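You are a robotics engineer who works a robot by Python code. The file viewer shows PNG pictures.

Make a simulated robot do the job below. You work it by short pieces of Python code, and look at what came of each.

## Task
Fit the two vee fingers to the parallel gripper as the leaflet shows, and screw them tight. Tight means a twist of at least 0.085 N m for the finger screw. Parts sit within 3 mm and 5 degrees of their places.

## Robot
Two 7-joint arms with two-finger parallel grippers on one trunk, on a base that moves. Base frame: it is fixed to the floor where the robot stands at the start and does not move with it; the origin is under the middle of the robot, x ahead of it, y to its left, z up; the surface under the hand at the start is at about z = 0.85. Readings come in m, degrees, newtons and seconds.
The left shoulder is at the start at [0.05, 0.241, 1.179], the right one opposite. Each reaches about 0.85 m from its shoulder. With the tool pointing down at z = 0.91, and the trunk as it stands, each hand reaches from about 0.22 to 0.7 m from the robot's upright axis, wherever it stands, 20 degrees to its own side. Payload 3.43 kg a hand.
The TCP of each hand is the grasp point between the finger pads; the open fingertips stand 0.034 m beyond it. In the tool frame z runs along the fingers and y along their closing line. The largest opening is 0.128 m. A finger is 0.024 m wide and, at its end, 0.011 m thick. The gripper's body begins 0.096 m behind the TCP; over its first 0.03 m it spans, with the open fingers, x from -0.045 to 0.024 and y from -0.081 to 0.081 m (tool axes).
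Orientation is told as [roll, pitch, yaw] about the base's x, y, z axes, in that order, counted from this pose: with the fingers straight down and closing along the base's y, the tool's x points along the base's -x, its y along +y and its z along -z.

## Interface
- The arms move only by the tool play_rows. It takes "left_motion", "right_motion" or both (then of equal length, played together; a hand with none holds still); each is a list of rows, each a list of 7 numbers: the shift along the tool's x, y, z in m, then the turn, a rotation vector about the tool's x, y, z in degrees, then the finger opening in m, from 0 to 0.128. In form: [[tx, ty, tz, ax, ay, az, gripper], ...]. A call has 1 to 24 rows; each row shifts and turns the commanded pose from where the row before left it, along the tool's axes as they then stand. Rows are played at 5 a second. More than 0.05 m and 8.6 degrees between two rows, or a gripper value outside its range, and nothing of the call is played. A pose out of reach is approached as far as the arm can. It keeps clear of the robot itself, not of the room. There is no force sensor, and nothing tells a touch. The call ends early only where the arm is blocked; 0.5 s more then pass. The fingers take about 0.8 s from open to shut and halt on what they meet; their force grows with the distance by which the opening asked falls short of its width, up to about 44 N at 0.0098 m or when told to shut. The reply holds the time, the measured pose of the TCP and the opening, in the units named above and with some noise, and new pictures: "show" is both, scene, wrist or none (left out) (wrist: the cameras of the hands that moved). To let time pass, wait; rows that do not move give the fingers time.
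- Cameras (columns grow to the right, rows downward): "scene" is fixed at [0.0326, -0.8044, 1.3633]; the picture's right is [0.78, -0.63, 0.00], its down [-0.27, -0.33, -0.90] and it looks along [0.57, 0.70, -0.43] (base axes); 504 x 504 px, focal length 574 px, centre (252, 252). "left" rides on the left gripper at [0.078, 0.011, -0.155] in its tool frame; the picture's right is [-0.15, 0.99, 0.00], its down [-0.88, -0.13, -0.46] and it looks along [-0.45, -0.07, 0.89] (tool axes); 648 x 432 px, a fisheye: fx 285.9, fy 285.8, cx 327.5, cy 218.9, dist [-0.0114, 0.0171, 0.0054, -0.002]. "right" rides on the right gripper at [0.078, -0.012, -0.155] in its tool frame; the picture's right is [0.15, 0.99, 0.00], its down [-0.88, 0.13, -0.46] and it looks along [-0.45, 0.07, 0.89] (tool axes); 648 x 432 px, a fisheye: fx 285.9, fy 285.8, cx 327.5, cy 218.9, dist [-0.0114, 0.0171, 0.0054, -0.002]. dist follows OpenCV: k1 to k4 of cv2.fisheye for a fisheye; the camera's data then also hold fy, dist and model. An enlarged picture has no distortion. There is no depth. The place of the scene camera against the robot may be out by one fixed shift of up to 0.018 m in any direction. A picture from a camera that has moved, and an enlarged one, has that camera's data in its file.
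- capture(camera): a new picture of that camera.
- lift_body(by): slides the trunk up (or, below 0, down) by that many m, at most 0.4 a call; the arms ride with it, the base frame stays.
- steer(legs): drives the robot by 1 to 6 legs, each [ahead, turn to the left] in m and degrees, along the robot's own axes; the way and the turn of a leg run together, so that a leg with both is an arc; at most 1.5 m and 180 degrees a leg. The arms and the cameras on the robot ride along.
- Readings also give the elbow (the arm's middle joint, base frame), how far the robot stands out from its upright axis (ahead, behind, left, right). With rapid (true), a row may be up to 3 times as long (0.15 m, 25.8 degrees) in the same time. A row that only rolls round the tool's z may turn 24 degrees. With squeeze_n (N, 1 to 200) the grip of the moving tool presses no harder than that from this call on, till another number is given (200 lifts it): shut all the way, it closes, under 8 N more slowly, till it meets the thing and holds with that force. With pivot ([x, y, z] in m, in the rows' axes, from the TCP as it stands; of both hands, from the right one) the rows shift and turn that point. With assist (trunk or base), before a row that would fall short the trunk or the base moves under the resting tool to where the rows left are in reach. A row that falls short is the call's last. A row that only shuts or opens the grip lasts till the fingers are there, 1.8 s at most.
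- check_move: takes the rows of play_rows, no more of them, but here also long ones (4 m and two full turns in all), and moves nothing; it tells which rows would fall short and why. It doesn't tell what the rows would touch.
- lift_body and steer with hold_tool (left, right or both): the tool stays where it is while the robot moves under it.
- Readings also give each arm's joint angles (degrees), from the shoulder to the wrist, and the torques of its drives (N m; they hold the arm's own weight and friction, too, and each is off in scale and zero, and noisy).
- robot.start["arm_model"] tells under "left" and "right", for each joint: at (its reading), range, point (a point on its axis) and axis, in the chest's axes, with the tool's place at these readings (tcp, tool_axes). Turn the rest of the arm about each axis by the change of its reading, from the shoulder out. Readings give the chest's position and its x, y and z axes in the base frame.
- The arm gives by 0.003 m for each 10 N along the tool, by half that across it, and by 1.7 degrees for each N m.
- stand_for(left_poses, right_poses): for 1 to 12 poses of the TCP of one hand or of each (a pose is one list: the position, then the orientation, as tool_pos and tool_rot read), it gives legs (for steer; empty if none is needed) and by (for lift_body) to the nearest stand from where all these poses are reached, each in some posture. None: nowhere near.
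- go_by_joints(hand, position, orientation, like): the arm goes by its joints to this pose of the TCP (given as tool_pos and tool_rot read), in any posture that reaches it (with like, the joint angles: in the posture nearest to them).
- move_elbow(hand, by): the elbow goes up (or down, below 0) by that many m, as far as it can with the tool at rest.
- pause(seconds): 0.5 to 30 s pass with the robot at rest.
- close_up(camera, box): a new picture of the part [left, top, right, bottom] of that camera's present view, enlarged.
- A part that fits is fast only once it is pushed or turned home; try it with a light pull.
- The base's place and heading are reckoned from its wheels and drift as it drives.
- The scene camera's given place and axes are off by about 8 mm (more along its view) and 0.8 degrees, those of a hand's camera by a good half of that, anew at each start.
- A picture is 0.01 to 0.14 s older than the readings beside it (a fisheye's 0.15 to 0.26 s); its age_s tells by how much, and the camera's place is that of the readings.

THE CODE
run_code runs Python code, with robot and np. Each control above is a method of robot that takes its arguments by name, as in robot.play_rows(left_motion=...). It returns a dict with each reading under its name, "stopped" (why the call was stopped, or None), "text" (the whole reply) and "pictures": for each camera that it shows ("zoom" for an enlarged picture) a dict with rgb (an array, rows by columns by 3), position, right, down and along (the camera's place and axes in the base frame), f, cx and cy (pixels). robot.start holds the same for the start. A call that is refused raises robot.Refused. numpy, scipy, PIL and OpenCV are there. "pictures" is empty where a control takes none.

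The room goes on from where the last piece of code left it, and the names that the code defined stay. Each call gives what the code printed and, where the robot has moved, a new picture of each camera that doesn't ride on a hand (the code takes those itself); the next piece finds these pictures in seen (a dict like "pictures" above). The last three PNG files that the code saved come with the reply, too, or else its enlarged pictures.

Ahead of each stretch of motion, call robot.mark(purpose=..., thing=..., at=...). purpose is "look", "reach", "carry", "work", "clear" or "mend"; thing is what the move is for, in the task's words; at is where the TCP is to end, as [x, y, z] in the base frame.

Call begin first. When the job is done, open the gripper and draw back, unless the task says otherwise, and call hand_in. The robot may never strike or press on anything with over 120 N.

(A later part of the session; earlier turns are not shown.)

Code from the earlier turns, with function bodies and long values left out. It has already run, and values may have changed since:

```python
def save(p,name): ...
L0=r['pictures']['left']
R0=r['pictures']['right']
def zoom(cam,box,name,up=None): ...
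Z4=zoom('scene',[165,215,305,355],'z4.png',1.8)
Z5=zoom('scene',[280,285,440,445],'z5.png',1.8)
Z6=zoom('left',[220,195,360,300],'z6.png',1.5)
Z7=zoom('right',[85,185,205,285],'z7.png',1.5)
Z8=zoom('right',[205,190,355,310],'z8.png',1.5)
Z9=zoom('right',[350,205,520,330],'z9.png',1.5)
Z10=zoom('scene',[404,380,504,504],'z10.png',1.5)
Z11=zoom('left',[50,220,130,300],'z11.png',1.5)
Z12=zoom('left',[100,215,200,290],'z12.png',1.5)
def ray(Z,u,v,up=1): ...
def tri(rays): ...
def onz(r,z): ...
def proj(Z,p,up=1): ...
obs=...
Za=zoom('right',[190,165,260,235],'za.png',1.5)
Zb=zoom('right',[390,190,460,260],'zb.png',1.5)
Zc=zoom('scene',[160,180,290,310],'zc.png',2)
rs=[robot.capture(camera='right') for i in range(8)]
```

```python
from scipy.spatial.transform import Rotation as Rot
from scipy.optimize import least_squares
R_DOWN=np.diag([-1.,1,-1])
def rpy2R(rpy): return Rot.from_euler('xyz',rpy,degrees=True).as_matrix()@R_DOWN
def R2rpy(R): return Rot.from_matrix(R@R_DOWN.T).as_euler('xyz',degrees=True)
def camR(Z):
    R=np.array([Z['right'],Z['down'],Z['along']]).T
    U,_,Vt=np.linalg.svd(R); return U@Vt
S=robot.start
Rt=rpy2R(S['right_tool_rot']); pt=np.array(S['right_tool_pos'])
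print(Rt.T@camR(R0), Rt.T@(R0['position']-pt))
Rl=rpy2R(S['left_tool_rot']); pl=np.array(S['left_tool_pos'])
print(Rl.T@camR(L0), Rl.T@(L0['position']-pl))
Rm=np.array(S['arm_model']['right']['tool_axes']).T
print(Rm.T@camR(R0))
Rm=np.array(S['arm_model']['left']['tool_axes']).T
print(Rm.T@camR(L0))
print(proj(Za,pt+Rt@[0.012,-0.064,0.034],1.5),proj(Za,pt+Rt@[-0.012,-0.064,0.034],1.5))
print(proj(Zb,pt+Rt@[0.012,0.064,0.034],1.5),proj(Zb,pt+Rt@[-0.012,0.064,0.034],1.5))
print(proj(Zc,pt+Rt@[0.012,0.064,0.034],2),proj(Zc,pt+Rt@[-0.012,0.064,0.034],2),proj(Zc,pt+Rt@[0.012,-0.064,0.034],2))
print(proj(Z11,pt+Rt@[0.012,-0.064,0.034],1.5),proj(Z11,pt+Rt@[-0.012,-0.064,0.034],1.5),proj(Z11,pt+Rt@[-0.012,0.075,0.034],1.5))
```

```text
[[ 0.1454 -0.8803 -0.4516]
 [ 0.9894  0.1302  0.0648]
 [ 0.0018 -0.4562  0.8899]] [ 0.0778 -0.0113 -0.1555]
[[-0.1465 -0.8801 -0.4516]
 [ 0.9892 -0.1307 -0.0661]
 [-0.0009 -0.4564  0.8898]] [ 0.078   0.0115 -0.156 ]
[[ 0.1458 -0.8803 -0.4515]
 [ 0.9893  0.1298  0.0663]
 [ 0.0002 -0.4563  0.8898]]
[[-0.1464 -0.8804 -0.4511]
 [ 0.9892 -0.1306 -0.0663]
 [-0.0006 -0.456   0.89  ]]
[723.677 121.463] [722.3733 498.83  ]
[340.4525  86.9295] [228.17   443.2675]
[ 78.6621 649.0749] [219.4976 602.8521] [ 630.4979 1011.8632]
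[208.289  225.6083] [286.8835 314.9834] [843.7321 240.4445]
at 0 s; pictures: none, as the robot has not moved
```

```python
# nominal mounts
def mountR(s):
    al=np.array([-0.4514,0.0663*s,0.8899]); al/=np.linalg.norm(al)
    rt=np.array([0.1453*s,0.9894,0.0]); rt-=al*(rt@al); rt/=np.linalg.norm(rt)
    return np.array([rt,np.cross(al,rt),al]).T
MR={'right':mountR(1),'left':mountR(-1)}
MP={'right':np.array([0.078,-0.0115,-0.1555]),'left':np.array([0.078,0.0115,-0.1555])}
print(MR)
VIEWS={}   # name -> dict(cam,R,p) tool pose (hand cams) 
def addview(name,cam,Z):
    if cam=='scene': VIEWS[name]=dict(cam=cam,R=camR(Z),p=np.array(Z['position']))
    else:
        Rt=camR(Z)@MR[cam].T; VIEWS[name]=dict(cam=cam,R=Rt,p=np.array(Z['position'])-Rt@MP[cam])
addview('S','scene',Z4); addview('R0','right',Z8); addview('L0','left',Z6)
OBS=[] # (view, point, xn, yn, sigma(rad), handview or None)
def nrm(Z,u,v,up): return ((u/up-Z['cx'])/Z['f'],(v/up-Z['cy'])/Z['f'])
def ob(view,Z,up,pts,sig=1.5,hand=None):
    for k,(u,v) in pts.items():
        x,y=nrm(Z,u,v,up); OBS.append((view,k,x,y,sig/up/Z['f'],hand))
vn={id(Z4):'S',id(Z5):'S',id(Z6):'L0',id(Z11):'L0',id(Z12):'L0',id(Z7):'R0',id(Z8):'R0',id(Z9):'R0'}
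for k,o in obs.items():
    if k in('A_top1','A_top2'): continue
    for Z,u,v,up in o: ob(vn[id(Z)],Z,up,{k:(u,v)})
ob('R0',Za,1.5,{'f-+':(690,237),'f--':(690,605)},sig=4,hand='R0')
ob('R0',Zb,1.5,{'f++':(332,216),'f+-':(219,552)},sig=4,hand='R0')
ob('S',Zc,2,{'f++':(127,520),'f+-':(260,481),'f-+':(679,864)},sig=3,hand='R0')
ob('L0',Z11,1.5,{'f-+':(243,198),'f--':(319,285)},sig=3,hand='R0')
ob('S',Zc,2,{'boardnail2':(40,700),'A_h2':(566,918),'C_h1':(418,674)})
ob('L0',Z6,1.5,{'C_h1':(708,494),'boardnail3':(95,662),'greenhole2':(367,596)})
ob('R0',Z9,1.5,{'boardnail3':(60,554),'greenhole2':(317,560)})
HANDPRIOR={'f-+':([0.012,-0.064,0.034],0.0007),'f--':([-0.012,-0.064,0.034],0.0007),'f++':([0.012,0.064,0.034],0.0007),'f+-':([-0.012,0.064,0.034],0.0007)}
CAL={c:np.zeros(6) for c in('scene','left','right')}
DV={}; PTS={}
EXTRA=[]
def toolpose(view,dv=None):
    V=VIEWS[view]; d=(dv if dv is not None else DV).get(view,np.zeros(6))
    return Rot.from_rotvec(d[3:]).as_matrix()@V['R'],V['p']+d[:3]
def campose(view,cal=None,dv=None):
    cal=cal or CAL; V=VIEWS[view]; c=V['cam']; d=cal[c]
    dR=Rot.from_rotvec(d[3:]).as_matrix()
    if c=='scene': return V['R']@dR,V['p']+d[:3]
    R,p=toolpose(view,dv)
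    return R@MR[c]@dR,p+R@(MP[c]+d[:3])
def vray(view,x,y):
    R,p=campose(view); d=R@np.array([x,y,1]); return p,d/np.linalg.norm(d)
SIGV=(0.0003,np.radians(0.06))
def BA(verbose=True):
    global CAL,DV,PTS
    cnt={}
    for o in OBS: cnt.setdefault(o[1],set()).add((o[0],o[5]))
    names=[k for k in cnt if len(cnt[k])>=2 or k in HANDPRIOR]
    O=[o for o in OBS if o[1] in names]
    for k in names:
        if k not in PTS:
            if k in HANDPRIOR: PTS[k]=np.array(HANDPRIOR[k][0],float)
            else:
                rr=[]
                for o in O:
                    if o[1]==k:
                        p,d=vray(o[0],o[2],o[3])
                        if o[5]: R,t=toolpose(o[5]); p,d=R.T@(p-t),R.T@d
                        rr.append((p,d))
                PTS[k]=tri(rr)[0]
    cams=list(CAL); vs=[v for v in VIEWS if VIEWS[v]['cam']!='scene']
    x0=np.concatenate([CAL[c] for c in cams]+[DV.get(v,np.zeros(6)) for v in vs]+[PTS[k] for k in names])
    def unpack(x):
        cal={c:x[6*i:6*i+6] for i,c in enumerate(cams)}; n=18
        dv={v:x[n+6*i:n+6*i+6] for i,v in enumerate(vs)}; n+=6*len(vs)
        return cal,dv,{k:x[n+3*i:n+3*i+3] for i,k in enumerate(names)}
    def res(x):
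        cal,dv,pts=unpack(x); r=[]
        cp={v:campose(v,cal,dv) for v in VIEWS}; tp={v:toolpose(v,dv) for v in vs}
        for v,k,xn,yn,s,h in O:
            P=pts[k]
            if h: P=tp[h][1]+tp[h][0]@P
            q=cp[v][0].T@(P-cp[v][1]); r+=[(q[0]/q[2]-xn)/s,(q[1]/q[2]-yn)/s]
        r+=list(cal['scene']/np.r_[[0.014]*3,[0.012]*3])
        for c in('left','right'): r+=list(cal[c]/np.r_[[0.005]*3,[0.007]*3])
        for v in vs: r+=list(dv[v]/np.r_[[SIGV[0]]*3,[SIGV[1]]*3])
        for k,(p,s) in HANDPRIOR.items():
            if k in pts: r+=list((pts[k]-p)/s)
        for f in EXTRA: r+=list(f(pts))
        return np.array(r)
    sol=least_squares(res,x0,x_scale=1e-3,loss='soft_l1',f_scale=2)
    CAL,DV,P=unpack(sol.x); PTS.update(P)
    cov=np.linalg.inv(sol.jac.T@sol.jac); sd=unpack(np.sqrt(np.diag(cov)))
    if verbose:
        print('cost',sol.cost,len(sol.fun)-len(x0))
        for c in CAL: print(c,CAL[c][:3]*1000,np.degrees(CAL[c][3:]),'sd',sd[0][c][:3]*1000,np.degrees(sd[0][c][3:]))
        for v in DV: print(v,np.round(DV[v][:3]*1000,2),np.round(np.degrees(DV[v][3:]),3))
        if verbose is True:
            for k in names: print(k,np.round(PTS[k]*1000,1),np.round(sd[2][k]*1000,1))
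        r=sol.fun[:2*len(O)].reshape(-1,2)
        for o,e in zip(O,r):
            if np.hypot(*e)>2.5: print('  big',o[0],o[1],e)
BA()
```

```text
{'right': array([[ 0.1453, -0.8804, -0.4514],
       [ 0.9894,  0.1293,  0.0663],
       [-0.    , -0.4562,  0.8899]]), 'left': array([[-0.1453, -0.8804, -0.4514],
       [ 0.9894, -0.1293, -0.0663],
       [ 0.    , -0.4562,  0.8899]])}
cost 10.942218910635301 59
scene [-16.9431 -10.2737  -5.3967] [-0.4504  0.1638 -0.0377] sd [3.3997 2.9496 3.8087] [0.2869 0.2558 0.2433]
left [-4.9154 -5.7421 -0.9851] [-0.2819 -0.2939  0.0363] sd [2.2922 3.55   2.7073] [0.2742 0.2691 0.2167]
right [4.5339 0.4072 4.3805] [ 0.2258  0.0217 -0.2502] sd [1.0456 0.9823 1.1094] [0.2767 0.2422 0.2075]
R0 [-0.01  0.02 -0.  ] [0.003 0.002 0.009]
L0 [ 0.02 -0.02  0.  ] [-0.004 -0.003 -0.003]
pinR_out [ 497.9 -507.8  953.8] [1.7 1.4 1.7]
pinR_in [ 503.9 -470.7  954. ] [1.7 1.3 1.7]
holeR [ 500.9 -489.3  949. ] [1.7 1.3 1.7]
pinL_in [ 519.6 -374.4  953.6] [1.8 1.1 1.8]
pinL_out [ 525.5 -337.2  953.8] [1.9 1.1 1.9]
holeL [ 522.2 -355.7  948.5] [1.9 1.1 1.9]
boltR [ 459.5 -480.4  863.3] [1.7 1.4 2.2]
boltL [ 480.4 -351.   863.3] [1.8 1.2 2.3]
screwA [ 484.8 -212.4  878.4] [2.1 1.7 2.6]
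screwB [ 553.7 -223.4  877.8] [2.4 1.6 2.7]
greenhole [ 573.  -180.3  875.2] [2.7 1.9 2.9]
A_h1 [ 502.7 -175.8  875.6] [2.2 1.8 2.7]
A_h2 [ 510.8 -159.   875.6] [2.3 1.9 2.7]
A_h3 [ 519.1 -141.9  875.3] [2.4 2.  2.8]
B_h1 [588.7 -82.4 875. ] [3.1 2.5 3.3]
boardnail [ 443.7 -237.4  867.7] [1.8 1.5 2.5]
boardnail2 [484.1  10.7 867.8] [2.7 3.1 3.4]
keyhole [ 505.6 -654.1  899.1] [2.5 3.3 3.2]
f-+ [ 11.6 -64.2  34.2] [0.5 0.5 0.5]
f-- [-11.9 -64.1  34.1] [0.5 0.5 0.6]
f++ [11.7 64.3 33.6] [0.5 0.5 0.6]
f+- [-11.5  64.2  34. ] [0.5 0.5 0.6]
C_h1 [553.1 -46.1 875. ] [2.9 2.7 3.3]
boardnail3 [ 595.  -262.   867.5] [2.8 1.6 2.9]
greenhole2 [ 575.6 -161.6  875.6] [2.8 2.  3. ]
at 0 s; pictures: none, as the robot has not moved
```

```python
def wr(view,Z,u,v,up): return vray(view,*nrm(Z,u,v,up))
def wproj(view,Z,P,up=1):
    R,p=campose(view); q=R.T@(np.array(P)-p)
    return np.array([Z['cx']+Z['f']*q[0]/q[2],Z['cy']+Z['f']*q[1]/q[2]])*up
for n,a,b in [('A nl',(473,637),(400,516)),('A nr',(596,622),(383,593)),('A ol',(457,592),(480,533)),('A or',(571,581),(461,606))]:
    print(n,*tri([wr('S',Zc,*a,2),wr('L0',Z6,*b,1.5)]))
for n,a in [('foot c1',(238,367)),('foot c2',(224,440)),('foot c3',(428,413)),('Bh1',(615,599)),('Bh2',(673,599)),('Bh3',(731,600)),('Bc1',(582,565)),('Bc2',(584,632)),('Bc3',(764,566)),('Bc4',(766,635))]:
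    print(n,onz(wr('L0',Z6,*a,1.5),0.8754))
zt=0.93
for n,a in [('Bnl',(473,415)),('Bnr',(581,393)),('Bol',(441,380)),('Bor',(533,361))]:
    print(n,onz(wr('S',Zc,*a,2),0.932))
S0=robot.capture(camera='scene')['pictures']['scene']
for n,a in [('edge1',(106,283)),('edge2',(262,503)),('leaf bl',(322,254)),('leaf br',(470,382))]:
    print(n,onz(wr('S',S0,*a,1),0.85))
print('leaflet corner',onz(wr('R0',Z8,201,735,1.5),0.852),onz(wr('R0',Z8,690,893,1.5),0.852))
bl=onz(wr('S',S0,322,254,1),0.85); br=onz(wr('S',S0,470,382,1),0.85); e=(br-bl)/np.linalg.norm(br-bl)
o,d=wr('S',S0,398,122,1); t=((bl-o)@e)/(d@e); print('leaf top left',o+t*d)
# key
for n,a,b in [('end +y',None,(600,547))]: pass
print(tri([wr('S',Z10,705,140,1.5),wr('L0',Z11,580,560,1.5)]))
print(onz(wr('R0',Z7,262,535,1.5),0.97),onz(wr('L0',Z11,340,560,1.5),0.97))
print(tri([wr('R0',Z7,275,530,1.5),wr('L0',Z11,345,555,1.5)]))
```

```text
A nl [ 0.512  -0.1257  0.9291] [0.0662 0.0662]
A nr [ 0.5369 -0.1367  0.9293] [0.1995 0.1995]
A ol [ 0.5222 -0.1052  0.9283] [0.7034 0.7034]
A or [ 0.5458 -0.1159  0.9282] [0.0937 0.0937]
foot c1 [ 0.4866 -0.1796  0.8754]
foot c2 [ 0.5113 -0.191   0.8754]
foot c3 [ 0.5108 -0.1263  0.8754]
Bh1 [ 0.5885 -0.0824  0.8754]
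Bh2 [ 0.5912 -0.0637  0.8754]
Bh3 [ 0.5943 -0.0452  0.8754]
Bc1 [ 0.5737 -0.0904  0.8754]
Bc2 [ 0.6002 -0.0948  0.8754]
Bc3 [ 0.5825 -0.0327  0.8754]
Bc4 [ 0.61   -0.036   0.8754]
Bnl [ 0.5775 -0.0371  0.932 ]
Bnr [ 0.6051 -0.0428  0.932 ]
Bol [ 0.5838 -0.0156  0.932 ]
Bor [ 0.6079 -0.0203  0.932 ]
edge1 [0.3905 0.0656 0.85  ]
edge2 [ 0.2995 -0.4848  0.85  ]
leaf bl [ 0.7838 -0.0973  0.85  ]
leaf br [ 0.6533 -0.5118  0.85  ]
leaflet corner [ 0.647  -0.5133  0.852 ] [ 0.692  -0.3518  0.852 ]
leaf top left [ 0.9248 -0.1417  1.1043]
(array([ 0.5114, -0.6118,  0.9589]), array([2.9873, 2.9873]))
[ 0.4938 -0.6868  0.97  ] [ 0.4947 -0.684   0.97  ]
(array([ 0.4953, -0.6875,  0.9659]), array([0.2001, 0.2001]))
at 0 s; pictures: none, as the robot has not moved
```

```python
poses={'A':[0.529,-0.121,0.93,0,0,64],'Aup':[0.529,-0.121,1.06,0,0,64],'B':[0.594,-0.028,0.93,0,0,81],'Bup':[0.594,-0.028,1.04,0,0,81],
'jL':[0.517,-0.39,1.02,0,0,-99],'jR':[0.506,-0.455,1.02,0,0,81],'s1':[0.485,-0.212,0.905,0,0,0],'s2':[0.554,-0.223,0.905,0,0,0],
'key':[0.503,-0.65,0.98,0,0,81],'keyup':[0.503,-0.65,1.11,0,0,81],'kL':[0.522,-0.356,1.09,0,0,-99],'kR':[0.501,-0.489,1.09,0,0,81]}
for k,p in poses.items():
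    r=robot.stand_for(right_poses=[p]); print(k,{a:b for a,b in r.items() if a not in('pictures','stopped')})
r=robot.stand_for(right_poses=list(poses.values())); print(r)
r=robot.stand_for(left_poses=[poses['B'],poses['jR']]); print(r)
r=robot.stand_for(left_poses=[poses['B'],poses['jL']]); print(r)
```

```text
A {'text': 'legs: []\nby: 0.0', 'legs': [], 'by': 0.0}
Aup {'text': 'legs: [[0.075, 0.0]]\nby: 0.0', 'legs': [[0.075, 0.0]], 'by': 0.0}
B {'text': 'legs: [[0.0, 45.0], [0.1061, 0.0], [0.0, -45.0]]\nby: 0.0', 'legs': [[0.0, 45.0], [0.1061, 0.0], [0.0, -45.0]], 'by': 0.0}
Bup {'text': 'legs: [[0.0, 63.4], [0.1677, 0.0], [0.0, -63.4]]\nby: 0.0', 'legs': [[0.0, 63.4], [0.1677, 0.0], [0.0, -63.4]], 'by': 0.0}
jL {'text': 'legs: []\nby: 0.0', 'legs': [], 'by': 0.0}
jR {'text': 'legs: [[0.0, -90.0], [0.075, 0.0], [0.0, 90.0]]\nby: 0.0', 'legs': [[0.0, -90.0], [0.075, 0.0], [0.0, 90.0]], 'by': 0.0}
s1 {'text': 'legs: []\nby: 0.0', 'legs': [], 'by': 0.0}
s2 {'text': 'legs: [[0.075, 0.0]]\nby: 0.0', 'legs': [[0.075, 0.0]], 'by': 0.0}
key {'text': 'legs: [[0.0, -63.4], [0.1677, 0.0], [0.0, 63.4]]\nby: 0.0', 'legs': [[0.0, -63.4], [0.1677, 0.0], [0.0, 63.4]], 'by': 0.0}
keyup {'text': 'legs: [[0.0, -63.4], [0.1677, 0.0], [0.0, 63.4]]\nby: 0.0', 'legs': [[0.0, -63.4], [0.1677, 0.0], [0.0, 63.4]], 'by': 0.0}
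kL {'text': 'legs: [[0.075, 0.0]]\nby: 0.0', 'legs': [[0.075, 0.0]], 'by': 0.0}
kR {'text': 'legs: [[0.075, 0.0]]\nby: 0.0', 'legs': [[0.075, 0.0]], 'by': 0.0}
{'stopped': None, 'text': 'legs: [[0.0, -45.0], [0.1061, 0.0], [0.0, 60.0]]\nby: 0.0', 'legs': [[0.0, -45.0], [0.1061, 0.0], [0.0, 60.0]], 'by': 0.0, 'pictures': {}}
{'stopped': None, 'text': 'legs: [[0.0, -68.2], [0.4039, 0.0], [0.0, 68.2]]\nby: 0.0', 'legs': [[0.0, -68.2], [0.4039, 0.0], [0.0, 68.2]], 'by': 0.0, 'pictures': {}}
{'stopped': None, 'text': 'legs: [[0.0, -63.4], [0.3354, 0.0], [0.0, 63.4]]\nby: 0.0', 'legs': [[0.0, -63.4], [0.3354, 0.0], [0.0, 63.4]], 'by': 0.0, 'pictures': {}}
at 0 s; pictures: scene
```

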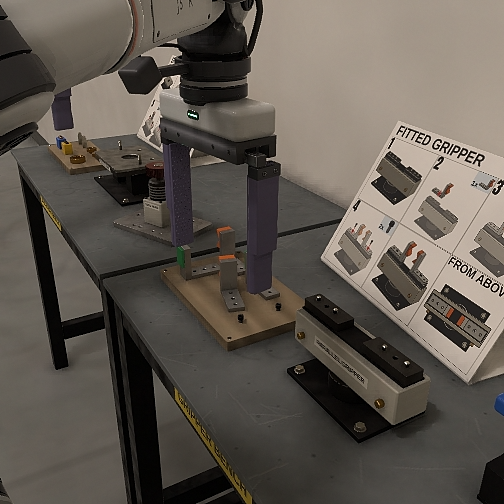

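```python
import cv2
def fish(view,Z,u,v):
    K=np.array([[Z['f'],0,Z['cx']],[0,Z['fy'],Z['cy']],[0,0,1]])
    x,y=cv2.fisheye.undistortPoints(np.array([[[u,v]]],float),K,np.array(Z['dist']))[0,0]
    return vray(view,x,y)
for n,a,z in [('w1',(278,70),0.05),('w2',(358,56),0.05),('leg',(347,120),0.0),('leg2',(185,127),0.0)]:
    print(n,onz(fish('L0',L0,*a),z))
for n,a,z in [('w1',(420,73),0.05),('w2',(488,95),0.05),('w3',(385,50),0.05),('leg',(415,138),0.0),('leg2',(250,88),0.0),('edge',(110,82),0.85),('edge',(545,221),0.85)]:
    print(n,onz(fish('R0',R0,*a),z))
Zd=zoom('left',[170,0,420,180],'zd.png',1.3)
Ze=zoom('right',[350,0,640,220],'ze.png',1.3)
AM=S['arm_model']
def fk(side,q):
    m=AM[side]; R=np.eye(3); t=np.zeros(3); pts=[];axs=[]
    for i in range(7):
        a=np.array(m['axis'][i]); p=np.array(m['point'][i])
        pts.append(R@p+t); axs.append(R@a)
        Ri=Rot.from_rotvec(a/np.linalg.norm(a)*np.radians(q[i]-m['at'][i])).as_matrix()
        t=t+R@(p-Ri@p); R=R@Ri
    return R@np.array(m['tool_axes']).T,R@np.array(m['tcp'])+t,np.array(pts),np.array(axs)
def ik(side,p,R,q0,w=1e-4):
    rg=np.array(AM[side]['range'])
    def f(q):
        Rq,pq,_,_=fk(side,q)
        return np.r_[(pq-p),0.2*Rot.from_matrix(Rq@R.T).as_rotvec(),w*np.radians(q-q0)]
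    s=least_squares(f,np.clip(q0,rg[:,0]+1,rg[:,1]-1),bounds=(rg[:,0],rg[:,1]))
    return s.x,np.linalg.norm(s.fun[:6])
q0=np.array(S['right_joint angles'])
for bx,by,bh,bz in [(0.11,-0.0,0,0),(0.12,-0.02,-9,0),(0.12,-0.02,-9,0.04),(0.14,-0.03,-15,0.0)]:
    print(bx,by,bh,bz)
    Rb=Rot.from_euler('z',bh,degrees=True).as_matrix()
    for k,p in poses.items():
        pc=Rb.T@(np.array(p[:3])-[bx,by,1.178+bz]); Rc=Rb.T@rpy2R(p[3:])
        q,e=ik('right',pc,Rc,q0); print('  ',k,np.round(q),round(e,4),np.round(np.linalg.norm(pc+[0,0,0.236]-[0.05,-0.241,0]),3))
```

```text
w1 [ 0.1365 -0.1954  0.05  ]
w2 [0.1287 0.1626 0.05  ]
leg [0.4233 0.0763 0.    ]
leg2 [ 0.2964 -0.7391  0.    ]
w1 [ 0.1223 -0.008   0.05  ]
w2 [0.1258 0.3379 0.05  ]
w3 [ 0.06   -0.1729  0.05  ]
leg [0.4154 0.0478 0.    ]
leg2 [ 0.3021 -0.7166  0.    ]
edge [ 0.2578 -0.7504  0.85  ]
edge [0.3969 0.0898 0.85  ]
0.11 -0.0 0 0
   A [-66. 147.  60. 112. 103. -65.   7.] 0.0127 0.388
   Aup [-63. 147.  78. 104. 113. -88.   5.] 0.0 0.406
   B [-66. 147.  60. 108. 104. -52. -13.] 0.0862 0.484
   Bup [-66. 147.  77. 103. 109. -71. -14.] 0.0713 0.493
   jL [-19. 134.   6. 107. 128. -64. 117.] 0.0 0.395
   jR [-21. 109.  21. 102. 107. -86. -63.] 0.0 0.414
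   s1 [-52. 142.  36. 123. 104. -52.  65.] 0.0 0.328
   s2 [-56. 146.  36. 107. 113. -53.  52.] 0.0 0.396
   key [ -32.  107.   18.   65.  109.  -83. -100.] 0.0 0.535
   keyup [ -26.  115.   23.   55.  111.  -98. -104.] 0.0 0.56
   kL [-15. 143.  10. 104. 139. -70. 116.] 0.0 0.408
   kR [-14. 110.  23.  94. 110. -97. -70.] 0.0 0.447
0.12 -0.02 -9 0
   A [-66. 147.  62. 116. 102. -56.   3.] 0.0647 0.423
   Aup [-66. 147.  83. 109. 110. -79.   2.] 0.0499 0.439
   B [-66. 147.  62. 114. 101. -44. -15.] 0.1432 0.52
   Bup [-66. 147.  77. 110. 107. -58. -16.] 0.1261 0.529
   jL [-31. 147.  18. 103. 136. -60. 116.] 0.0 0.412
   jR [-39. 125.  35.  99. 115. -77. -63.] 0.0 0.427
   s1 [-66. 147.  55. 117. 100. -61.  66.] 0.0065 0.359
   s2 [-66. 147.  53. 106. 104. -58.  54.] 0.0251 0.426
   key [-50. 120.  31.  65. 117. -78. -98.] 0.0 0.536
   keyup [ -41.  126.   33.   55.  119.  -95. -102.] 0.0 0.56
   kL [-29. 146.  29.  99. 136. -73. 121.] 0.0 0.427
   kR [-32. 124.  36.  91. 118. -88. -70.] 0.0 0.456
0.12 -0.02 -9 0.04
   A [-66. 147.  55. 117.  98. -48.   4.] 0.0762 0.426
   Aup [-66. 147.  77. 111. 108. -72.   2.] 0.051 0.43
   B [-66. 147.  57. 115.  98. -38. -14.] 0.155 0.523
   Bup [-66. 147.  72. 111. 105. -53. -16.] 0.1298 0.523
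   jL [-36. 147.  17. 104. 133. -54. 117.] 0.0 0.407
   jR [-43. 125.  33. 100. 113. -72. -61.] 0.0 0.421
   s1 [-66. 147.  48. 118.  96. -52.  67.] 0.0207 0.366
   s2 [-66. 147.  47. 108. 102. -49.  55.] 0.039 0.431
   key [-55. 119.  31.  66. 117. -73. -98.] 0.0 0.534
   keyup [ -43.  123.   32.   60.  118.  -90. -100.] 0.0 0.549
   kL [-31. 147.  26. 102. 135. -66. 122.] 0.0 0.415
   kR [-35. 123.  34.  94. 116. -83. -69.] 0.0 0.445
0.14 -0.03 -15 0.0
   A [-66. 147.  63. 120. 100. -51.   2.] 0.0925 0.432
   Aup [-66. 147.  84. 114. 110. -72.   1.] 0.0768 0.448
   B [-66. 147.  64. 119.  99. -40. -15.] 0.1737 0.53
   Bup [-66. 147.  78. 115. 106. -52. -17.] 0.1553 0.539
   jL [-38. 147.  31. 102. 130. -64. 121.] 0.0 0.415
   jR [-44. 132.  40.  99. 117. -75. -62.] 0.0 0.427
   s1 [-66. 147.  57. 120.  98. -58.  65.] 0.0324 0.367
   s2 [-66. 147.  56. 111. 102. -54.  54.] 0.0521 0.433
   key [-55. 126.  35.  66. 119. -77. -97.] 0.0 0.533
   keyup [ -45.  132.   38.   56.  121.  -93. -100.] 0.0 0.557
   kL [-38. 146.  44.  98. 130. -77. 126.] 0.0 0.43
   kR [-38. 131.  41.  91. 121. -86. -70.] 0.0 0.456
at 0 s; pictures: zd.png, ze.png
```

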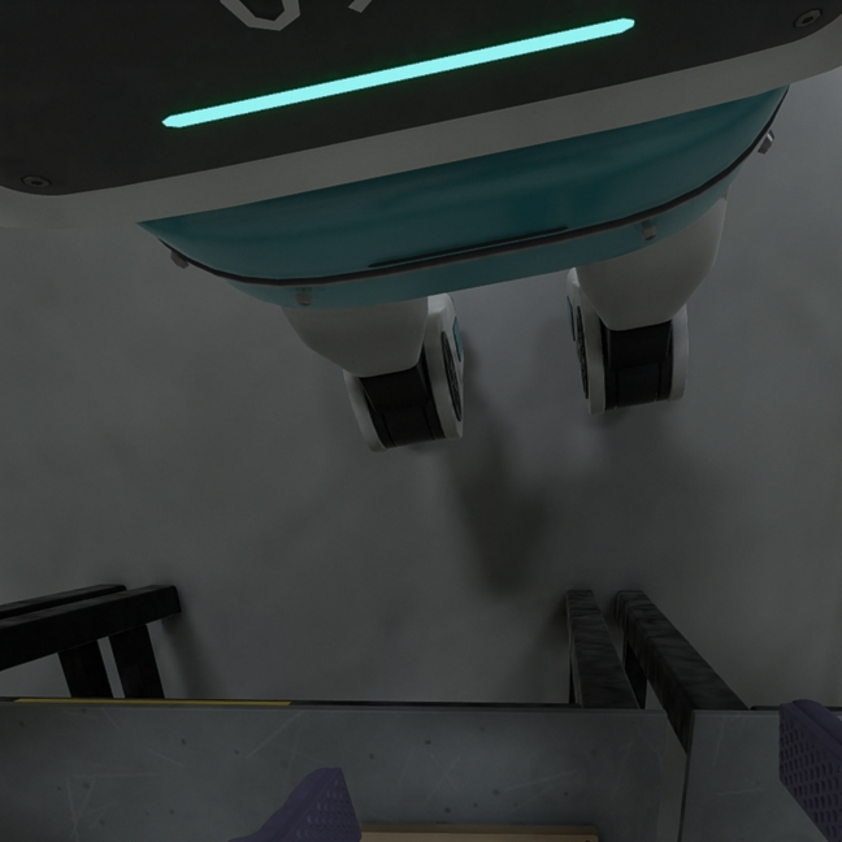

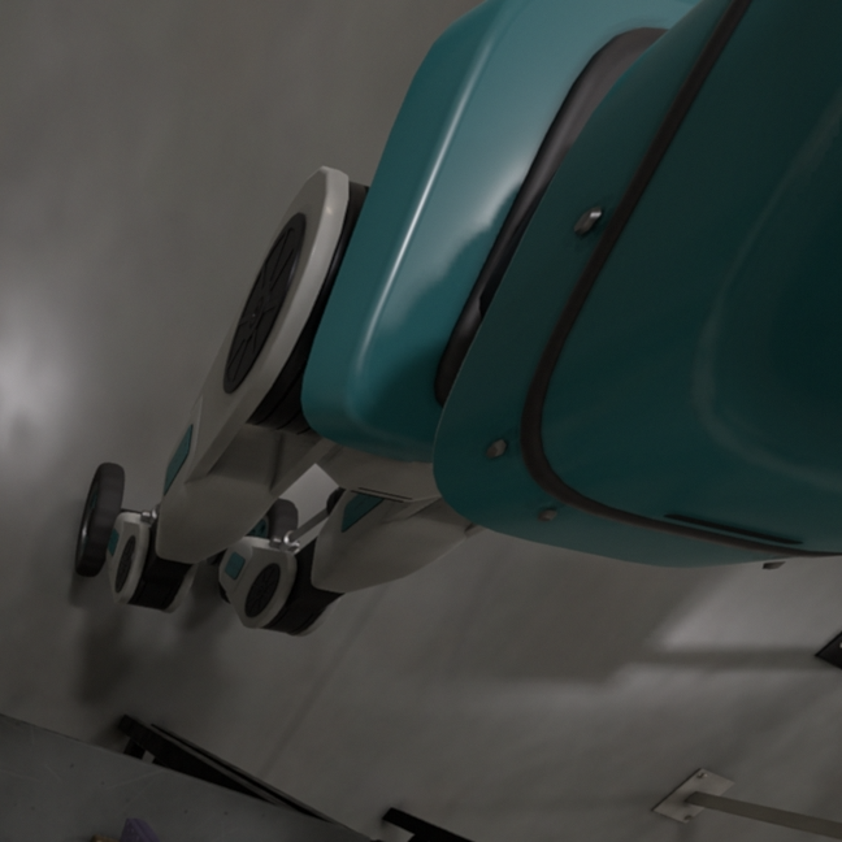

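```python
q1=np.array([110,20,70,90,60,-95,0.])
for bx,by,bh,bz in [(0.12,0.0,0,0),(0.11,0.012,12,0.0)]:
    print(bx,by,bh,bz)
    Rb=Rot.from_euler('z',bh,degrees=True).as_matrix()
    for k,p in poses.items():
        pc=Rb.T@(np.array(p[:3])-[bx,by,1.178+bz]); Rc=Rb.T@rpy2R(p[3:])
        out=[]
        for qs in (q1,np.array([100,20,-70,90,-110,-95,0.]),np.array([100,20,-70,90,70,95,0.])):
            q,e=ik('right',pc,Rc,qs); el=Rb@fk('right',q)[2][3]+[bx,by,1.178+bz]
            out+=[np.round(q).astype(int),round(e,3),np.round(el,2)]
        print('  ',k,*out[:6])
# mirrored left posture
for qq in ([123.2,14.6,75.7,98.1,53.6,105.1,87.2],[123.2,14.6,75.7,98.1,53.6,-105.1,87.2],[123.2,14.6,-75.7,98.1,-53.6,105.1,-87.2]):
    R,p,pts,_=fk('right',qq); print(p,R2rpy(R),pts[3],pts[5])
```

```text
0.12 0.0 0 0
   A [  60   28  -56  111   70 -115    6] 0.0 [ 0.42 -0.37  1.05] [ 116   29 -123  111  -74   64 -172] 0.0 [ 0.43 -0.37  1.29]
   Aup [  86   30  -63  107   94 -115   13] 0.0 [ 0.45 -0.38  1.17] [ 170  -19 -147  124 -164  -26  -40] 0.134 [ 0.24 -0.13  1.46]
   B [  63    8  -55   86   58 -115  -18] 0.0 [ 0.45 -0.27  1.05] [ 100   15 -105   97  -90   77 -172] 0.043 [ 0.47 -0.3   1.23]
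   Bup [  84   10  -63   83   79 -115  -12] 0.0 [ 0.48 -0.28  1.15] [ 170  -23 -147  114 -164  -29  -54] 0.115 [ 0.24 -0.11  1.45]
   jL [  80  -23   64  107  -88 -115   18] 0.011 [ 0.46 -0.14  1.14] [  80  -23   64  107  -88 -115   18] 0.011 [ 0.46 -0.14  1.14]
   jR [-22 104  26 104 104 -90 -61] 0.0 [ 0.22 -0.54  1.25] [  81   51 -147    2 -164 -115 -124] 0.22 [ 0.37 -0.47  1.13]
   s1 [  44   44  -44  125   68 -115   62] 0.0 [ 0.34 -0.45  1.02] [ 131   37 -147  125  -76   50 -113] 0.0 [ 0.38 -0.42  1.33]
   s2 [  48   39  -42  109   64 -115   51] 0.0 [ 0.37 -0.43  1.02] [ 119   41 -134  109  -76   61 -124] 0.0 [ 0.39 -0.43  1.28]
   key [-33 101  26  68 101 -87 -98] 0.0 [ 0.22 -0.54  1.23] [ 98  13  91  84 -90 -86 172] 0.05 [ 0.46 -0.33  1.22]
   keyup [ -29  109   38   58  100 -105 -101] 0.0 [ 0.24 -0.53  1.27] [ 101   15   70   78  -90 -105  172] 0.061 [ 0.46 -0.34  1.24]
   kL [  98  -23   73   98 -102 -115   21] 0.037 [ 0.46 -0.14  1.23] [  98  -23   73   98 -102 -115   21] 0.037 [ 0.46 -0.14  1.23]
   kR [ -16  105   30   96  106 -101  -68] 0.0 [ 0.21 -0.54  1.26] [ -26  147  -39   75 -164  -77 -135] 0.099 [ 0.3  -0.42  1.4 ]
0.11 0.012 12 0.0
   A [  51   45  -46  121   73 -115   10] 0.0 [ 0.44 -0.38  1.04] [ 123   46 -132  122  -78   65 -168] 0.0 [ 0.44 -0.38  1.29]
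   Aup [  84   49  -60  117   99 -115   17] 0.0 [ 0.47 -0.39  1.17] [ 118   27 -147   62 -164  -96  -47] 0.265 [ 0.49 -0.29  1.29]
   B [  60   26  -52   99   65 -115  -11] 0.0 [ 0.48 -0.28  1.05] [ 100   33 -105  105  -90   80 -172] 0.03 [ 0.5  -0.31  1.22]
   Bup [  82   29  -62   96   85 -115   -5] 0.0 [ 0.51 -0.29  1.15] [  93    4 -147    4 -164 -115  -60] 0.216 [ 0.52 -0.16  1.18]
   jL [  79   -9   65  115  -90 -115    8] 0.0 [ 0.5  -0.12  1.13] [  79   -9   65  115  -90 -115    8] 0.0 [ 0.5  -0.12  1.13]
   jR [ -42   76   66  108   87 -115  -63] 0.0 [ 0.24 -0.52  1.13] [  86    2   72  112  -90 -110  172] 0.028 [ 0.52 -0.18  1.16]
   s1 [  21   57  -18  133   70 -115   62] 0.0 [ 0.34 -0.45  1.02] [ 108   75 -118  133  -94   79 -110] 0.0 [ 0.36 -0.48  1.2 ]
   s2 [  30   53  -22  118   67 -115   52] 0.0 [ 0.37 -0.43  1.02] [ 124   64 -138  118  -85   69 -121] 0.0 [ 0.39 -0.45  1.25]
   key [ -14   72   51   68   58 -115 -108] 0.0 [ 0.26 -0.51  1.1 ] [ 97  31  87  81 -90 -88 172] 0.038 [ 0.49 -0.33  1.21]
   keyup [  37   98  -12   58   82 -115 -106] 0.0 [ 0.26 -0.52  1.22] [ 102   33   66   75  -90 -107  172] 0.047 [ 0.49 -0.34  1.24]
   kL [  92  -15   63  112 -103 -115   11] 0.0 [ 0.49 -0.09  1.2 ] [  92  -15   63  112 -103 -115   11] 0.0 [ 0.49 -0.09  1.2 ]
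   kR [  66  104  -44   99  100 -111  -70] 0.0 [ 0.22 -0.52  1.22] [  92   10   64  103  -96 -115  172] 0.024 [ 0.52 -0.22  1.2 ]
[ 0.1877 -0.5509 -0.0514] [ 15.4111   3.3259 -24.0429] [ 0.2943 -0.338   0.1657] [ 0.1743 -0.6135  0.1757]
[ 0.2161 -0.5663  0.4031] [164.8616   3.3372 -29.4612] [ 0.2943 -0.338   0.1657] [ 0.1743 -0.6135  0.1757]
[ 0.305  -0.0132  0.0253] [ 0.1091  0.0175 -0.0862] [ 0.3024 -0.3004  0.1711] [ 0.3051 -0.0136  0.2613]
at 0 s; pictures: none, as the robot has not moved
```

```python
def ike(side,p,R,q0,ez):
    rg=np.array(AM[side]['range'],float)
    if side=='right': rg[1,1]=89
    def f(q):
        Rq,pq,pts,_=fk(side,q)
        return np.r_[(pq-p),0.2*Rot.from_matrix(Rq@R.T).as_rotvec(),0.01*(pts[3][2]-ez)]
    s=least_squares(f,np.clip(q0,rg[:,0]+1,rg[:,1]-1),bounds=(rg[:,0],rg[:,1]))
    return s.x,np.linalg.norm(s.fun[:6])
poses['keyup']=[0.503,-0.65,1.04,0,0,81]
for bx,by,bh,bz in [(0.12,0.0,0,0),(0.115,0.008,8,0.0)]:
    print(bx,by,bh,bz)
    Rb=Rot.from_euler('z',bh,degrees=True).as_matrix()
    for k,p in poses.items():
        pc=Rb.T@(np.array(p[:3])-[bx,by,1.178+bz]); Rc=Rb.T@rpy2R(p[3:])
        q,e=ike('right',pc,Rc,np.array([100,30,-85,110,100,-95,60-p[5]]),max(0.05,pc[2]+0.236-0.03)); el=Rb@fk('right',q)[2][3]+[bx,by,1.178+bz]
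        print('  ',k,np.round(q).astype(int),round(e,3),np.round(el,2))
```

```text
0.12 0.0 0 0
   A [ 102   34 -106  111   96  -78   11] 0.0 [ 0.43 -0.4   1.23]
   Aup [109  35 -91 107 108 -95   9] 0.0 [ 0.42 -0.4   1.27]
   B [ 100   14 -106   86  101  -77  -12] 0.0 [ 0.47 -0.3   1.23]
   Bup [103  14 -90  83 102 -95 -12] 0.0 [ 0.47 -0.3   1.25]
   jL [ 126   75 -116  109  101  -95  132] 0.0 [ 0.26 -0.54  1.23]
   jR [ 148   80 -140  104  100  -95  -60] 0.0 [ 0.22 -0.54  1.23]
   s1 [ 107   52 -117  125   91  -73   70] 0.0 [ 0.37 -0.48  1.23]
   s2 [ 105   48 -116  109   95  -73   59] 0.0 [ 0.39 -0.46  1.23]
   key [ 143   80 -147   68   99  -89  -98] 0.0 [ 0.22 -0.54  1.22]
   keyup [ 150   77 -147   65   99  -96  -99] 0.0 [ 0.23 -0.54  1.24]
   kL [ 146   63 -131  106  114  -94  134] 0.0 [ 0.27 -0.51  1.3 ]
   kR [ 162   76 -147   96  105 -103  -67] 0.0 [ 0.21 -0.54  1.26]
0.115 0.008 8 0.0
   A [ 104   47 -109  118   95  -78   14] 0.0 [ 0.45 -0.4   1.23]
   Aup [113  47 -95 114 109 -94  11] 0.0 [ 0.43 -0.4   1.27]
   B [ 101   27 -107   95   99  -77   -7] 0.0 [ 0.49 -0.3   1.23]
   Bup [104  27 -91  92 103 -95  -8] 0.0 [ 0.49 -0.31  1.25]
   jL [ 161   89 -147  113   97 -103  131] 0.002 [ 0.26 -0.53  1.19]
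   jR [ 161   89 -147  102   94 -109  -60] 0.025 [ 0.26 -0.53  1.19]
   s1 [ 115   65 -126  131   89  -73   71] 0.0 [ 0.37 -0.48  1.23]
   s2 [ 111   61 -123  116   93  -73   60] 0.0 [ 0.39 -0.46  1.23]
   key [ 154   89 -147   58   87 -100 -104] 0.019 [ 0.26 -0.53  1.19]
   keyup [ 167   89 -147   60   81 -110 -104] 0.011 [ 0.26 -0.53  1.19]
   kL [ 166   76 -147  111  110 -102  135] 0.0 [ 0.28 -0.51  1.26]
   kR [ 170   87 -147   93   95 -115  -68] 0.027 [ 0.26 -0.53  1.2 ]
at 0 s; pictures: none, as the robot has not moved
```

```python
def ikm(p,R,qs):
    rg=np.array(AM['right']['range'],float); rg[1,1]=90
    mid=rg.mean(1); half=(rg[:,1]-rg[:,0])/2
    def f(q):
        Rq,pq,pts,_=fk('right',q)
        m=np.minimum(q-rg[:,0],rg[:,1]-q)
        return np.r_[(pq-p),0.2*Rot.from_matrix(Rq@R.T).as_rotvec(),0.002*np.exp(-m[:6]/10)]
    s=least_squares(f,np.clip(qs,rg[:,0]+1,rg[:,1]-1),bounds=(rg[:,0],rg[:,1]))
    return s.x,np.linalg.norm(s.fun[:6])
for bx,by,bh,bz in [(0.115,0.0,0,0),(0.115,0.0,0,0.04),(0.14,-0.012,-10,0.0),(0.14,-0.012,-10,0.04)]:
    print(bx,by,bh,bz)
    Rb=Rot.from_euler('z',bh,degrees=True).as_matrix()
    for k,p in poses.items():
        pc=Rb.T@(np.array(p[:3])-[bx,by,1.178+bz]); Rc=Rb.T@rpy2R(p[3:])
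        q,e=ikm(pc,Rc,np.array([100,30,-85,110,100,-95,60-p[5]])); el=Rb@fk('right',q)[2][3]+[bx,by,1.178+bz]
        print('  ',k,np.round(q).astype(int),round(e,3),np.round(el,2))
```

```text
0.115 0.0 0 0
   A [ 103   34 -107  110   97  -77   10] 0.0 [ 0.43 -0.4   1.23]
   Aup [ 125   32 -111  106  118  -82    2] 0.0 [ 0.39 -0.39  1.33]
   B [ 100   13 -106   84  101  -78  -13] 0.0 [ 0.47 -0.29  1.23]
   Bup [ 117   12 -109   81  118  -82  -18] 0.0 [ 0.44 -0.29  1.31]
   jL [ 130   73 -123  108  102  -92  131] 0.0 [ 0.25 -0.53  1.24]
   jR [ 136   80 -127  103   99  -97  -60] 0.0 [ 0.22 -0.54  1.22]
   s1 [  99   54 -108  124   89  -78   69] 0.0 [ 0.36 -0.48  1.2 ]
   s2 [  98   49 -107  108   92  -78   58] 0.0 [ 0.38 -0.46  1.2 ]
   key [ 127   82 -127   67   95  -92  -98] 0.0 [ 0.22 -0.55  1.21]
   keyup [ 135   79 -127   64   94 -100  -99] 0.0 [ 0.23 -0.54  1.22]
   kL [ 139   65 -124  105  112  -97  135] 0.0 [ 0.27 -0.51  1.28]
   kR [ 149   78 -131   95  102 -106  -67] 0.0 [ 0.22 -0.54  1.24]
0.115 0.0 0 0.04
   A [  96   34 -106  109   90  -76   11] 0.0 [ 0.43 -0.4   1.24]
   Aup [ 118   33 -110  108  112  -80    5] 0.0 [ 0.41 -0.39  1.34]
   B [  94   13 -105   84   95  -77  -12] 0.0 [ 0.47 -0.29  1.23]
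   Bup [ 111   13 -108   83  112  -80  -16] 0.0 [ 0.45 -0.29  1.32]
   jL [ 124   74 -122  110   98  -88  132] 0.0 [ 0.25 -0.54  1.27]
   jR [ 130   82 -127  105   96  -91  -60] 0.0 [ 0.22 -0.55  1.25]
   s1 [  91   53 -107  122   82  -76   70] 0.0 [ 0.37 -0.48  1.22]
   s2 [  91   48 -105  107   86  -76   59] 0.0 [ 0.39 -0.46  1.22]
   key [ 120   82 -127   67   96  -86  -97] 0.0 [ 0.22 -0.55  1.24]
   keyup [ 130   81 -127   66   94  -95  -98] 0.0 [ 0.22 -0.54  1.25]
   kL [ 133   67 -122  108  107  -93  136] 0.0 [ 0.27 -0.52  1.3 ]
   kR [ 143   81 -129   98   99 -102  -66] 0.0 [ 0.21 -0.55  1.26]
0.14 -0.012 -10 0.0
   A [ 103   19 -106  104   99  -76    8] 0.0 [ 0.42 -0.39  1.24]
   Aup [ 124   18 -108  100  121  -80    0] 0.0 [ 0.38 -0.38  1.34]
   B [ 95   0 -99  77  97 -83 -15] 0.0 [ 0.46 -0.29  1.2 ]
   Bup [ 112   -1 -101   74  114  -86  -19] 0.0 [ 0.44 -0.28  1.29]
   jL [ 122   59 -116  106  106  -87  132] 0.0 [ 0.25 -0.54  1.26]
   jR [ 124   66 -119  102  104  -90  -59] 0.0 [ 0.22 -0.55  1.25]
   s1 [  99   39 -107  119   90  -77   70] 0.0 [ 0.36 -0.48  1.21]
   s2 [  98   34 -107  103   94  -77   58] 0.0 [ 0.38 -0.46  1.21]
   key [ 114   69 -118   67  100  -88  -95] 0.0 [ 0.22 -0.56  1.22]
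   keyup [ 123   66 -122   64  102  -95  -96] 0.0 [ 0.22 -0.55  1.25]
   kL [ 133   51 -119  102  116  -91  134] 0.0 [ 0.27 -0.51  1.31]
   kR [ 137   64 -125   93  109  -98  -66] 0.0 [ 0.21 -0.55  1.28]
0.14 -0.012 -10 0.04
   A [  96   19 -106  104   92  -75    9] 0.0 [ 0.43 -0.39  1.24]
   Aup [ 118   19 -107  103  114  -78    3] 0.0 [ 0.4  -0.39  1.35]
   B [ 88   0 -98  76  90 -82 -15] 0.0 [ 0.46 -0.29  1.21]
   Bup [ 106    0 -100   76  108  -84  -17] 0.0 [ 0.45 -0.29  1.3 ]
   jL [ 115   60 -114  107  101  -84  133] 0.0 [ 0.26 -0.54  1.28]
   jR [ 118   67 -117  103  100  -86  -58] 0.0 [ 0.22 -0.55  1.27]
   s1 [  91   39 -106  118   83  -76   70] 0.0 [ 0.37 -0.48  1.22]
   s2 [  91   34 -105  102   88  -75   58] 0.0 [ 0.38 -0.46  1.22]
   key [ 108   70 -117   68  100  -83  -95] 0.0 [ 0.22 -0.56  1.25]
   keyup [ 117   68 -119   66  100  -91  -95] 0.0 [ 0.22 -0.56  1.27]
   kL [ 126   53 -116  105  111  -88  136] 0.0 [ 0.27 -0.52  1.33]
   kR [ 131   67 -122   97  105  -94  -65] 0.0 [ 0.21 -0.55  1.3 ]
at 0 s; pictures: none, as the robot has not moved
```

```python
LOG=[]
def show(r,side='right'):
    LOG.append(r)
    print('t',r['time_s'],'stop',r['stopped'],'pos',r[side+'_tool_pos'],'rot',r[side+'_tool_rot'],'w',r[side+'_gripper_width'])
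    print('   q',r[side+'_joint angles'],'tq',r[side+'_joint torques'],'chest',r['chest position'],'base',r['robot x, y, heading'])
rows=[[0.03*f,0.14*f,0,0,0,0,0.128] for f in (0.15,0.35,0.35,0.15)]
rows=[[0.03*f,0.13*f,0,0,0,0,0.128] for f in (0.15,0.35,0.35,0.15)]
print(robot.check_move(left_motion=rows)['text'])
robot.mark(purpose='clear',thing='idle left hand, away from the vee fingers',at=[0.275,0.143,1.203])
r=robot.play_rows(left_motion=rows); show(r,'left')
robot.mark(purpose='reach',thing='first vee finger',at=[0.448,-0.368,1.112])
r=robot.steer(legs=[[0.115,0]]); show(r); print(r['text'])
```

```text
every row is in reach
t 1.3 stop None pos [0.274, 0.1417, 1.2025] rot [-0.2, -0.1, 0.1] w 0.128
   q [128.5, 40.0, -77.5, 116.2, -45.2, 106.7, -93.3] tq [8.29, -1.64, 3.85, -2.93, 0.12, 0.16, -0.07] chest [-0.0012, 0.0004, 1.1782] base [0.0003, -0.0003, -0.1]
t 7.0 stop stopped in leg 1: the robot was blocked (the scanner: something stands in the base's way); the commanded pose is now the measured one pos [0.4425, -0.3678, 1.1123] rot [0.1, 0.0, 0.1] w 0.1281
   q [-1.9, 115.8, 20.8, 116.6, 121.3, -93.7, 32.9] tq [6.44, 5.6, 7.8, -2.99, 0.03, -0.03, 0.04] chest [0.1077, 0.0019, 1.1776] base [0.108, 0.002, 0.2]
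time_s: 7.0
left_tool_pos: [0.3819, 0.1438, 1.2033]
left_tool_rot: [-0.1, 0.0, 0.2]
left_gripper_width: 0.128
left_joint angles: [128.5, 39.8, -77.6, 116.1, -45.2, 106.8, -93.2]
left_joint torques: [8.52, -1.48, 4.37, -2.62, 0.08, 0.11, -0.08]
left_elbow: [0.3507, 0.4251, 1.3388]
right_tool_pos: [0.4425, -0.3678, 1.1123]
right_tool_rot: [0.1, 0.0, 0.1]
right_gripper_width: 0.1281
right_joint angles: [-1.9, 115.8, 20.8, 116.6, 121.3, -93.7, 32.9]
right_joint torques: [6.44, 5.6, 7.8, -2.99, 0.03, -0.03, 0.04]
right_elbow: [0.1824, -0.5166, 1.318]
trunk travel left (down, up): [-0.35, 0.051]
robot x, y, heading: [0.108, 0.002, 0.2]
stands out: [0.381, 0.28, 0.488, 0.59]
chest position: [0.1077, 0.0019, 1.1776]
chest axes: [[1.0, 0.0016, 0.0], [-0.0016, 1.0, 0.0], [0.0, 0.0, 1.0]]
stopped in leg 1: the robot was blocked (the scanner: something stands in the base's way); the commanded pose is now the measured one
at 7 s; pictures: scene
```

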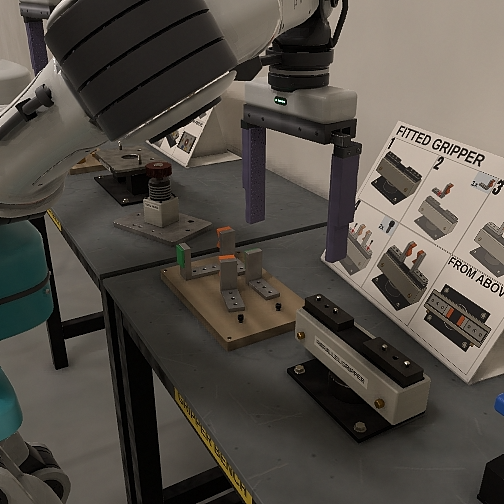

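```python
R1=robot.capture(camera='right')['pictures']['right']; save(R1,'right1.png')
L1=robot.capture(camera='left')['pictures']['left']
addview('R1','right',R1); addview('L1','left',L1)
def fproj(view,Z,P):
    R,p=campose(view); q=R.T@(np.array(P)-p)
    if 'dist' not in Z: return np.array([Z['cx']+Z['f']*q[0]/q[2],Z['cy']+Z['f']*q[1]/q[2]])
    K=np.array([[Z['f'],0,Z['cx']],[0,Z['fy'],Z['cy']],[0,0,1]])
    return cv2.fisheye.distortPoints(np.array([[q[:2]/q[2]]]),K,np.array(Z['dist']))[0,0]
def zoom_at(cam,view,Z,P,half,name,up=1.5):
    c=fproj(view,Z,P); H,W=Z['rgb'].shape[:2]
    l=int(np.clip(round(c[0]-half),0,W-2*half)); t=int(np.clip(round(c[1]-half),0,H-2*half))
    return zoom(cam,[l,t,l+2*half,t+2*half],name,up)
Z1a=zoom_at('right','R1',R1,[0.505,-0.42,0.92],90,'a.png')
Z1b=zoom('scene',[160,215,300,355],'b.png',2)
print(robot.stand_for(right_poses=list(poses.values()))['text'])
```

```text
legs: [[0.0, -90.0], [0.075, 0.0], [0.0, 105.0]]
by: 0.0
at 7 s; pictures: scene, right1.png, a.png, b.png
```

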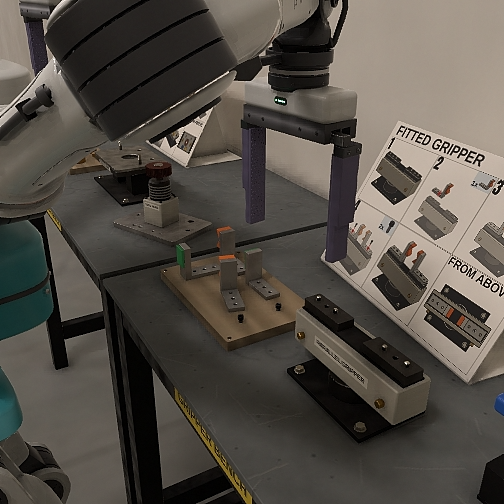

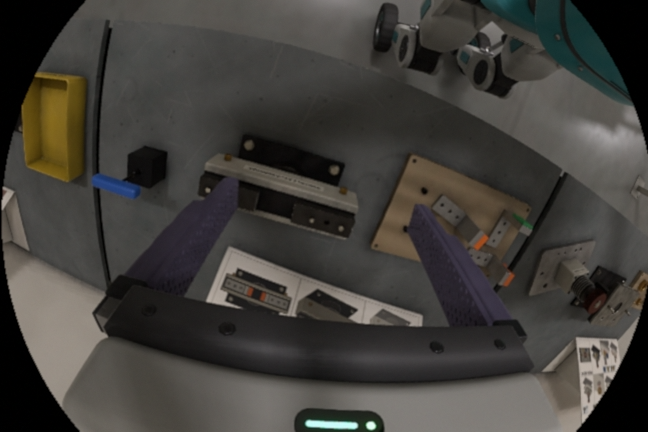

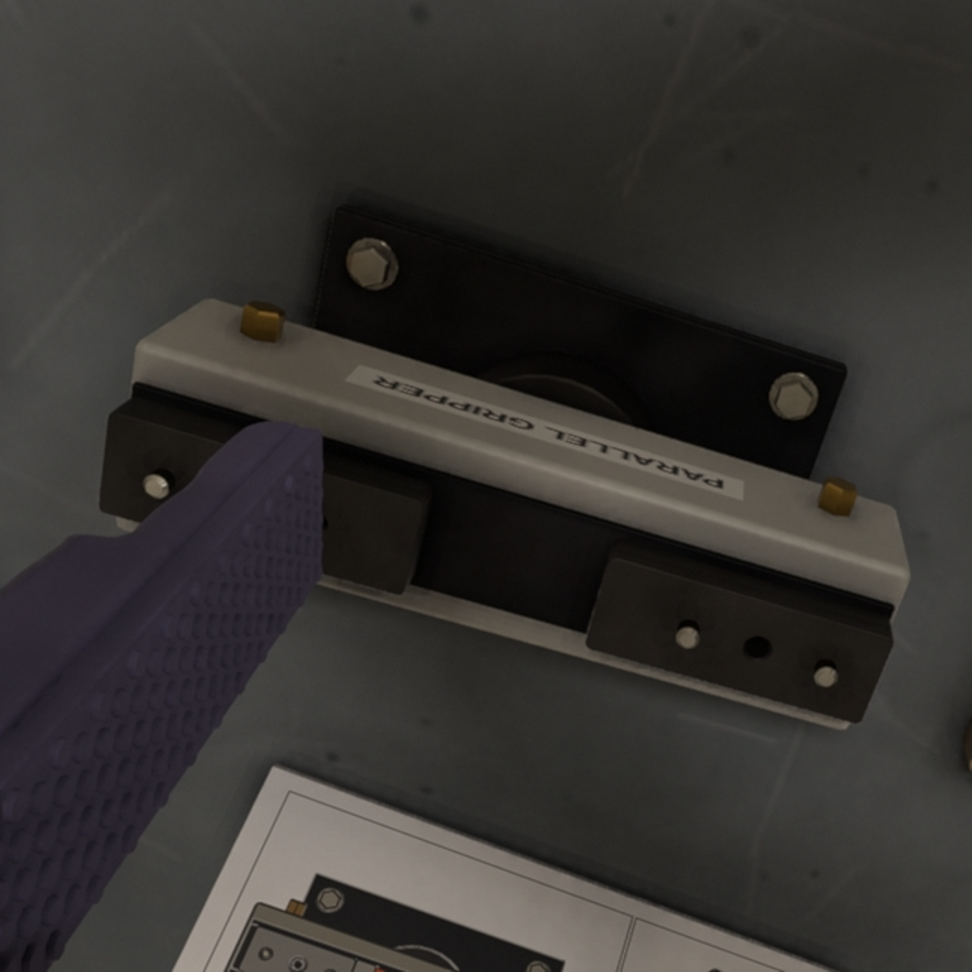

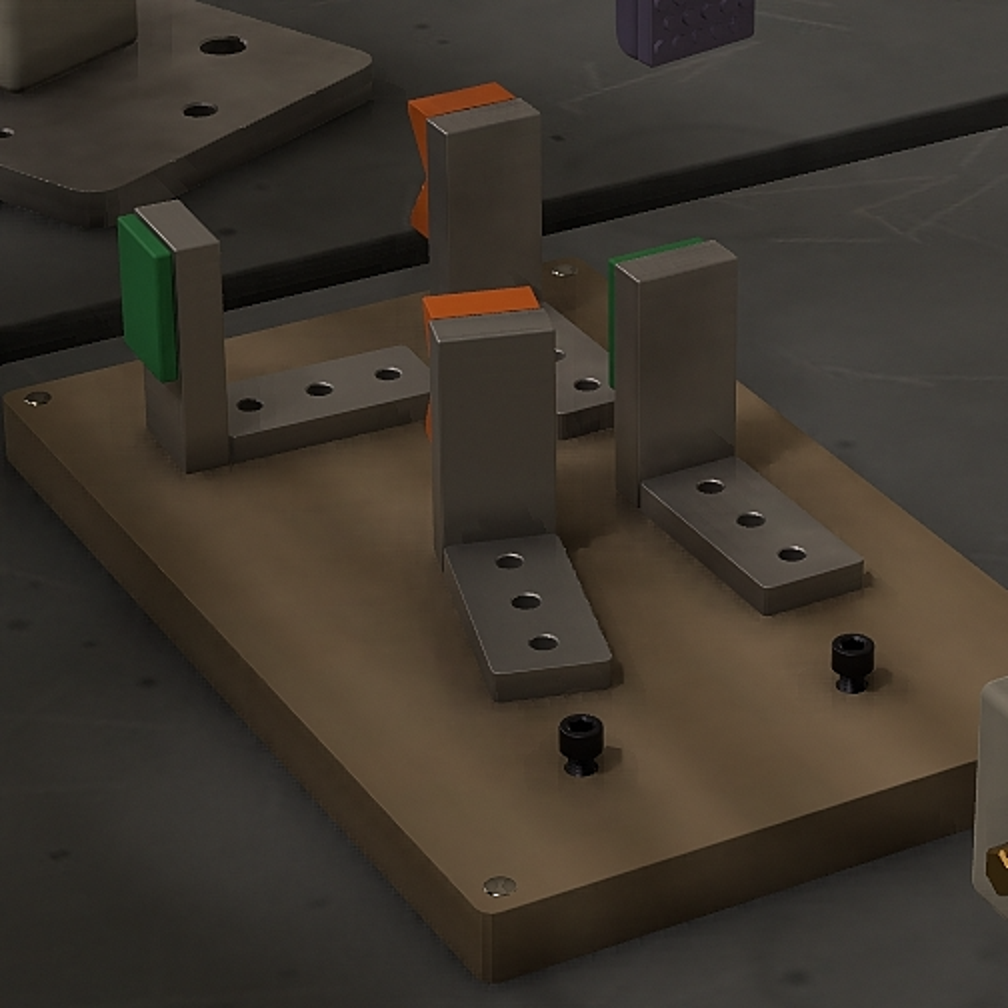

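```python
print({k:v for k,v in Z1b.items() if k!='rgb'})
for k,p in poses.items():
    print(k,robot.stand_for(right_poses=[p])['legs'])
Z1c=zoom('right',[365,140,535,310],'a.png',1.6)
Z1d=zoom('right',[85,130,175,220],'b.png',1.5)
Z1e=zoom('scene',[235,170,365,300],'c.png',2)
```

```text
{'position': array([ 0.0326, -0.8044,  1.3633]), 'right': array([ 0.7766, -0.63  ,  0.    ]), 'down': array([-0.2699, -0.3326, -0.9036]), 'along': array([ 0.5693,  0.7017, -0.4283]), 'f': 2067.3, 'cx': 331.2, 'cy': 133.2, 'age_s': 0.109}
A []
Aup []
B []
Bup []
jL []
jR []
s1 []
s2 []
key [[0.0, -90.0], [0.075, 0.0], [0.0, 90.0]]
keyup [[0.0, -90.0], [0.075, 0.0], [0.0, 90.0]]
kL []
kR []
at 7 s; pictures: scene, a.png, b.png, c.png
```

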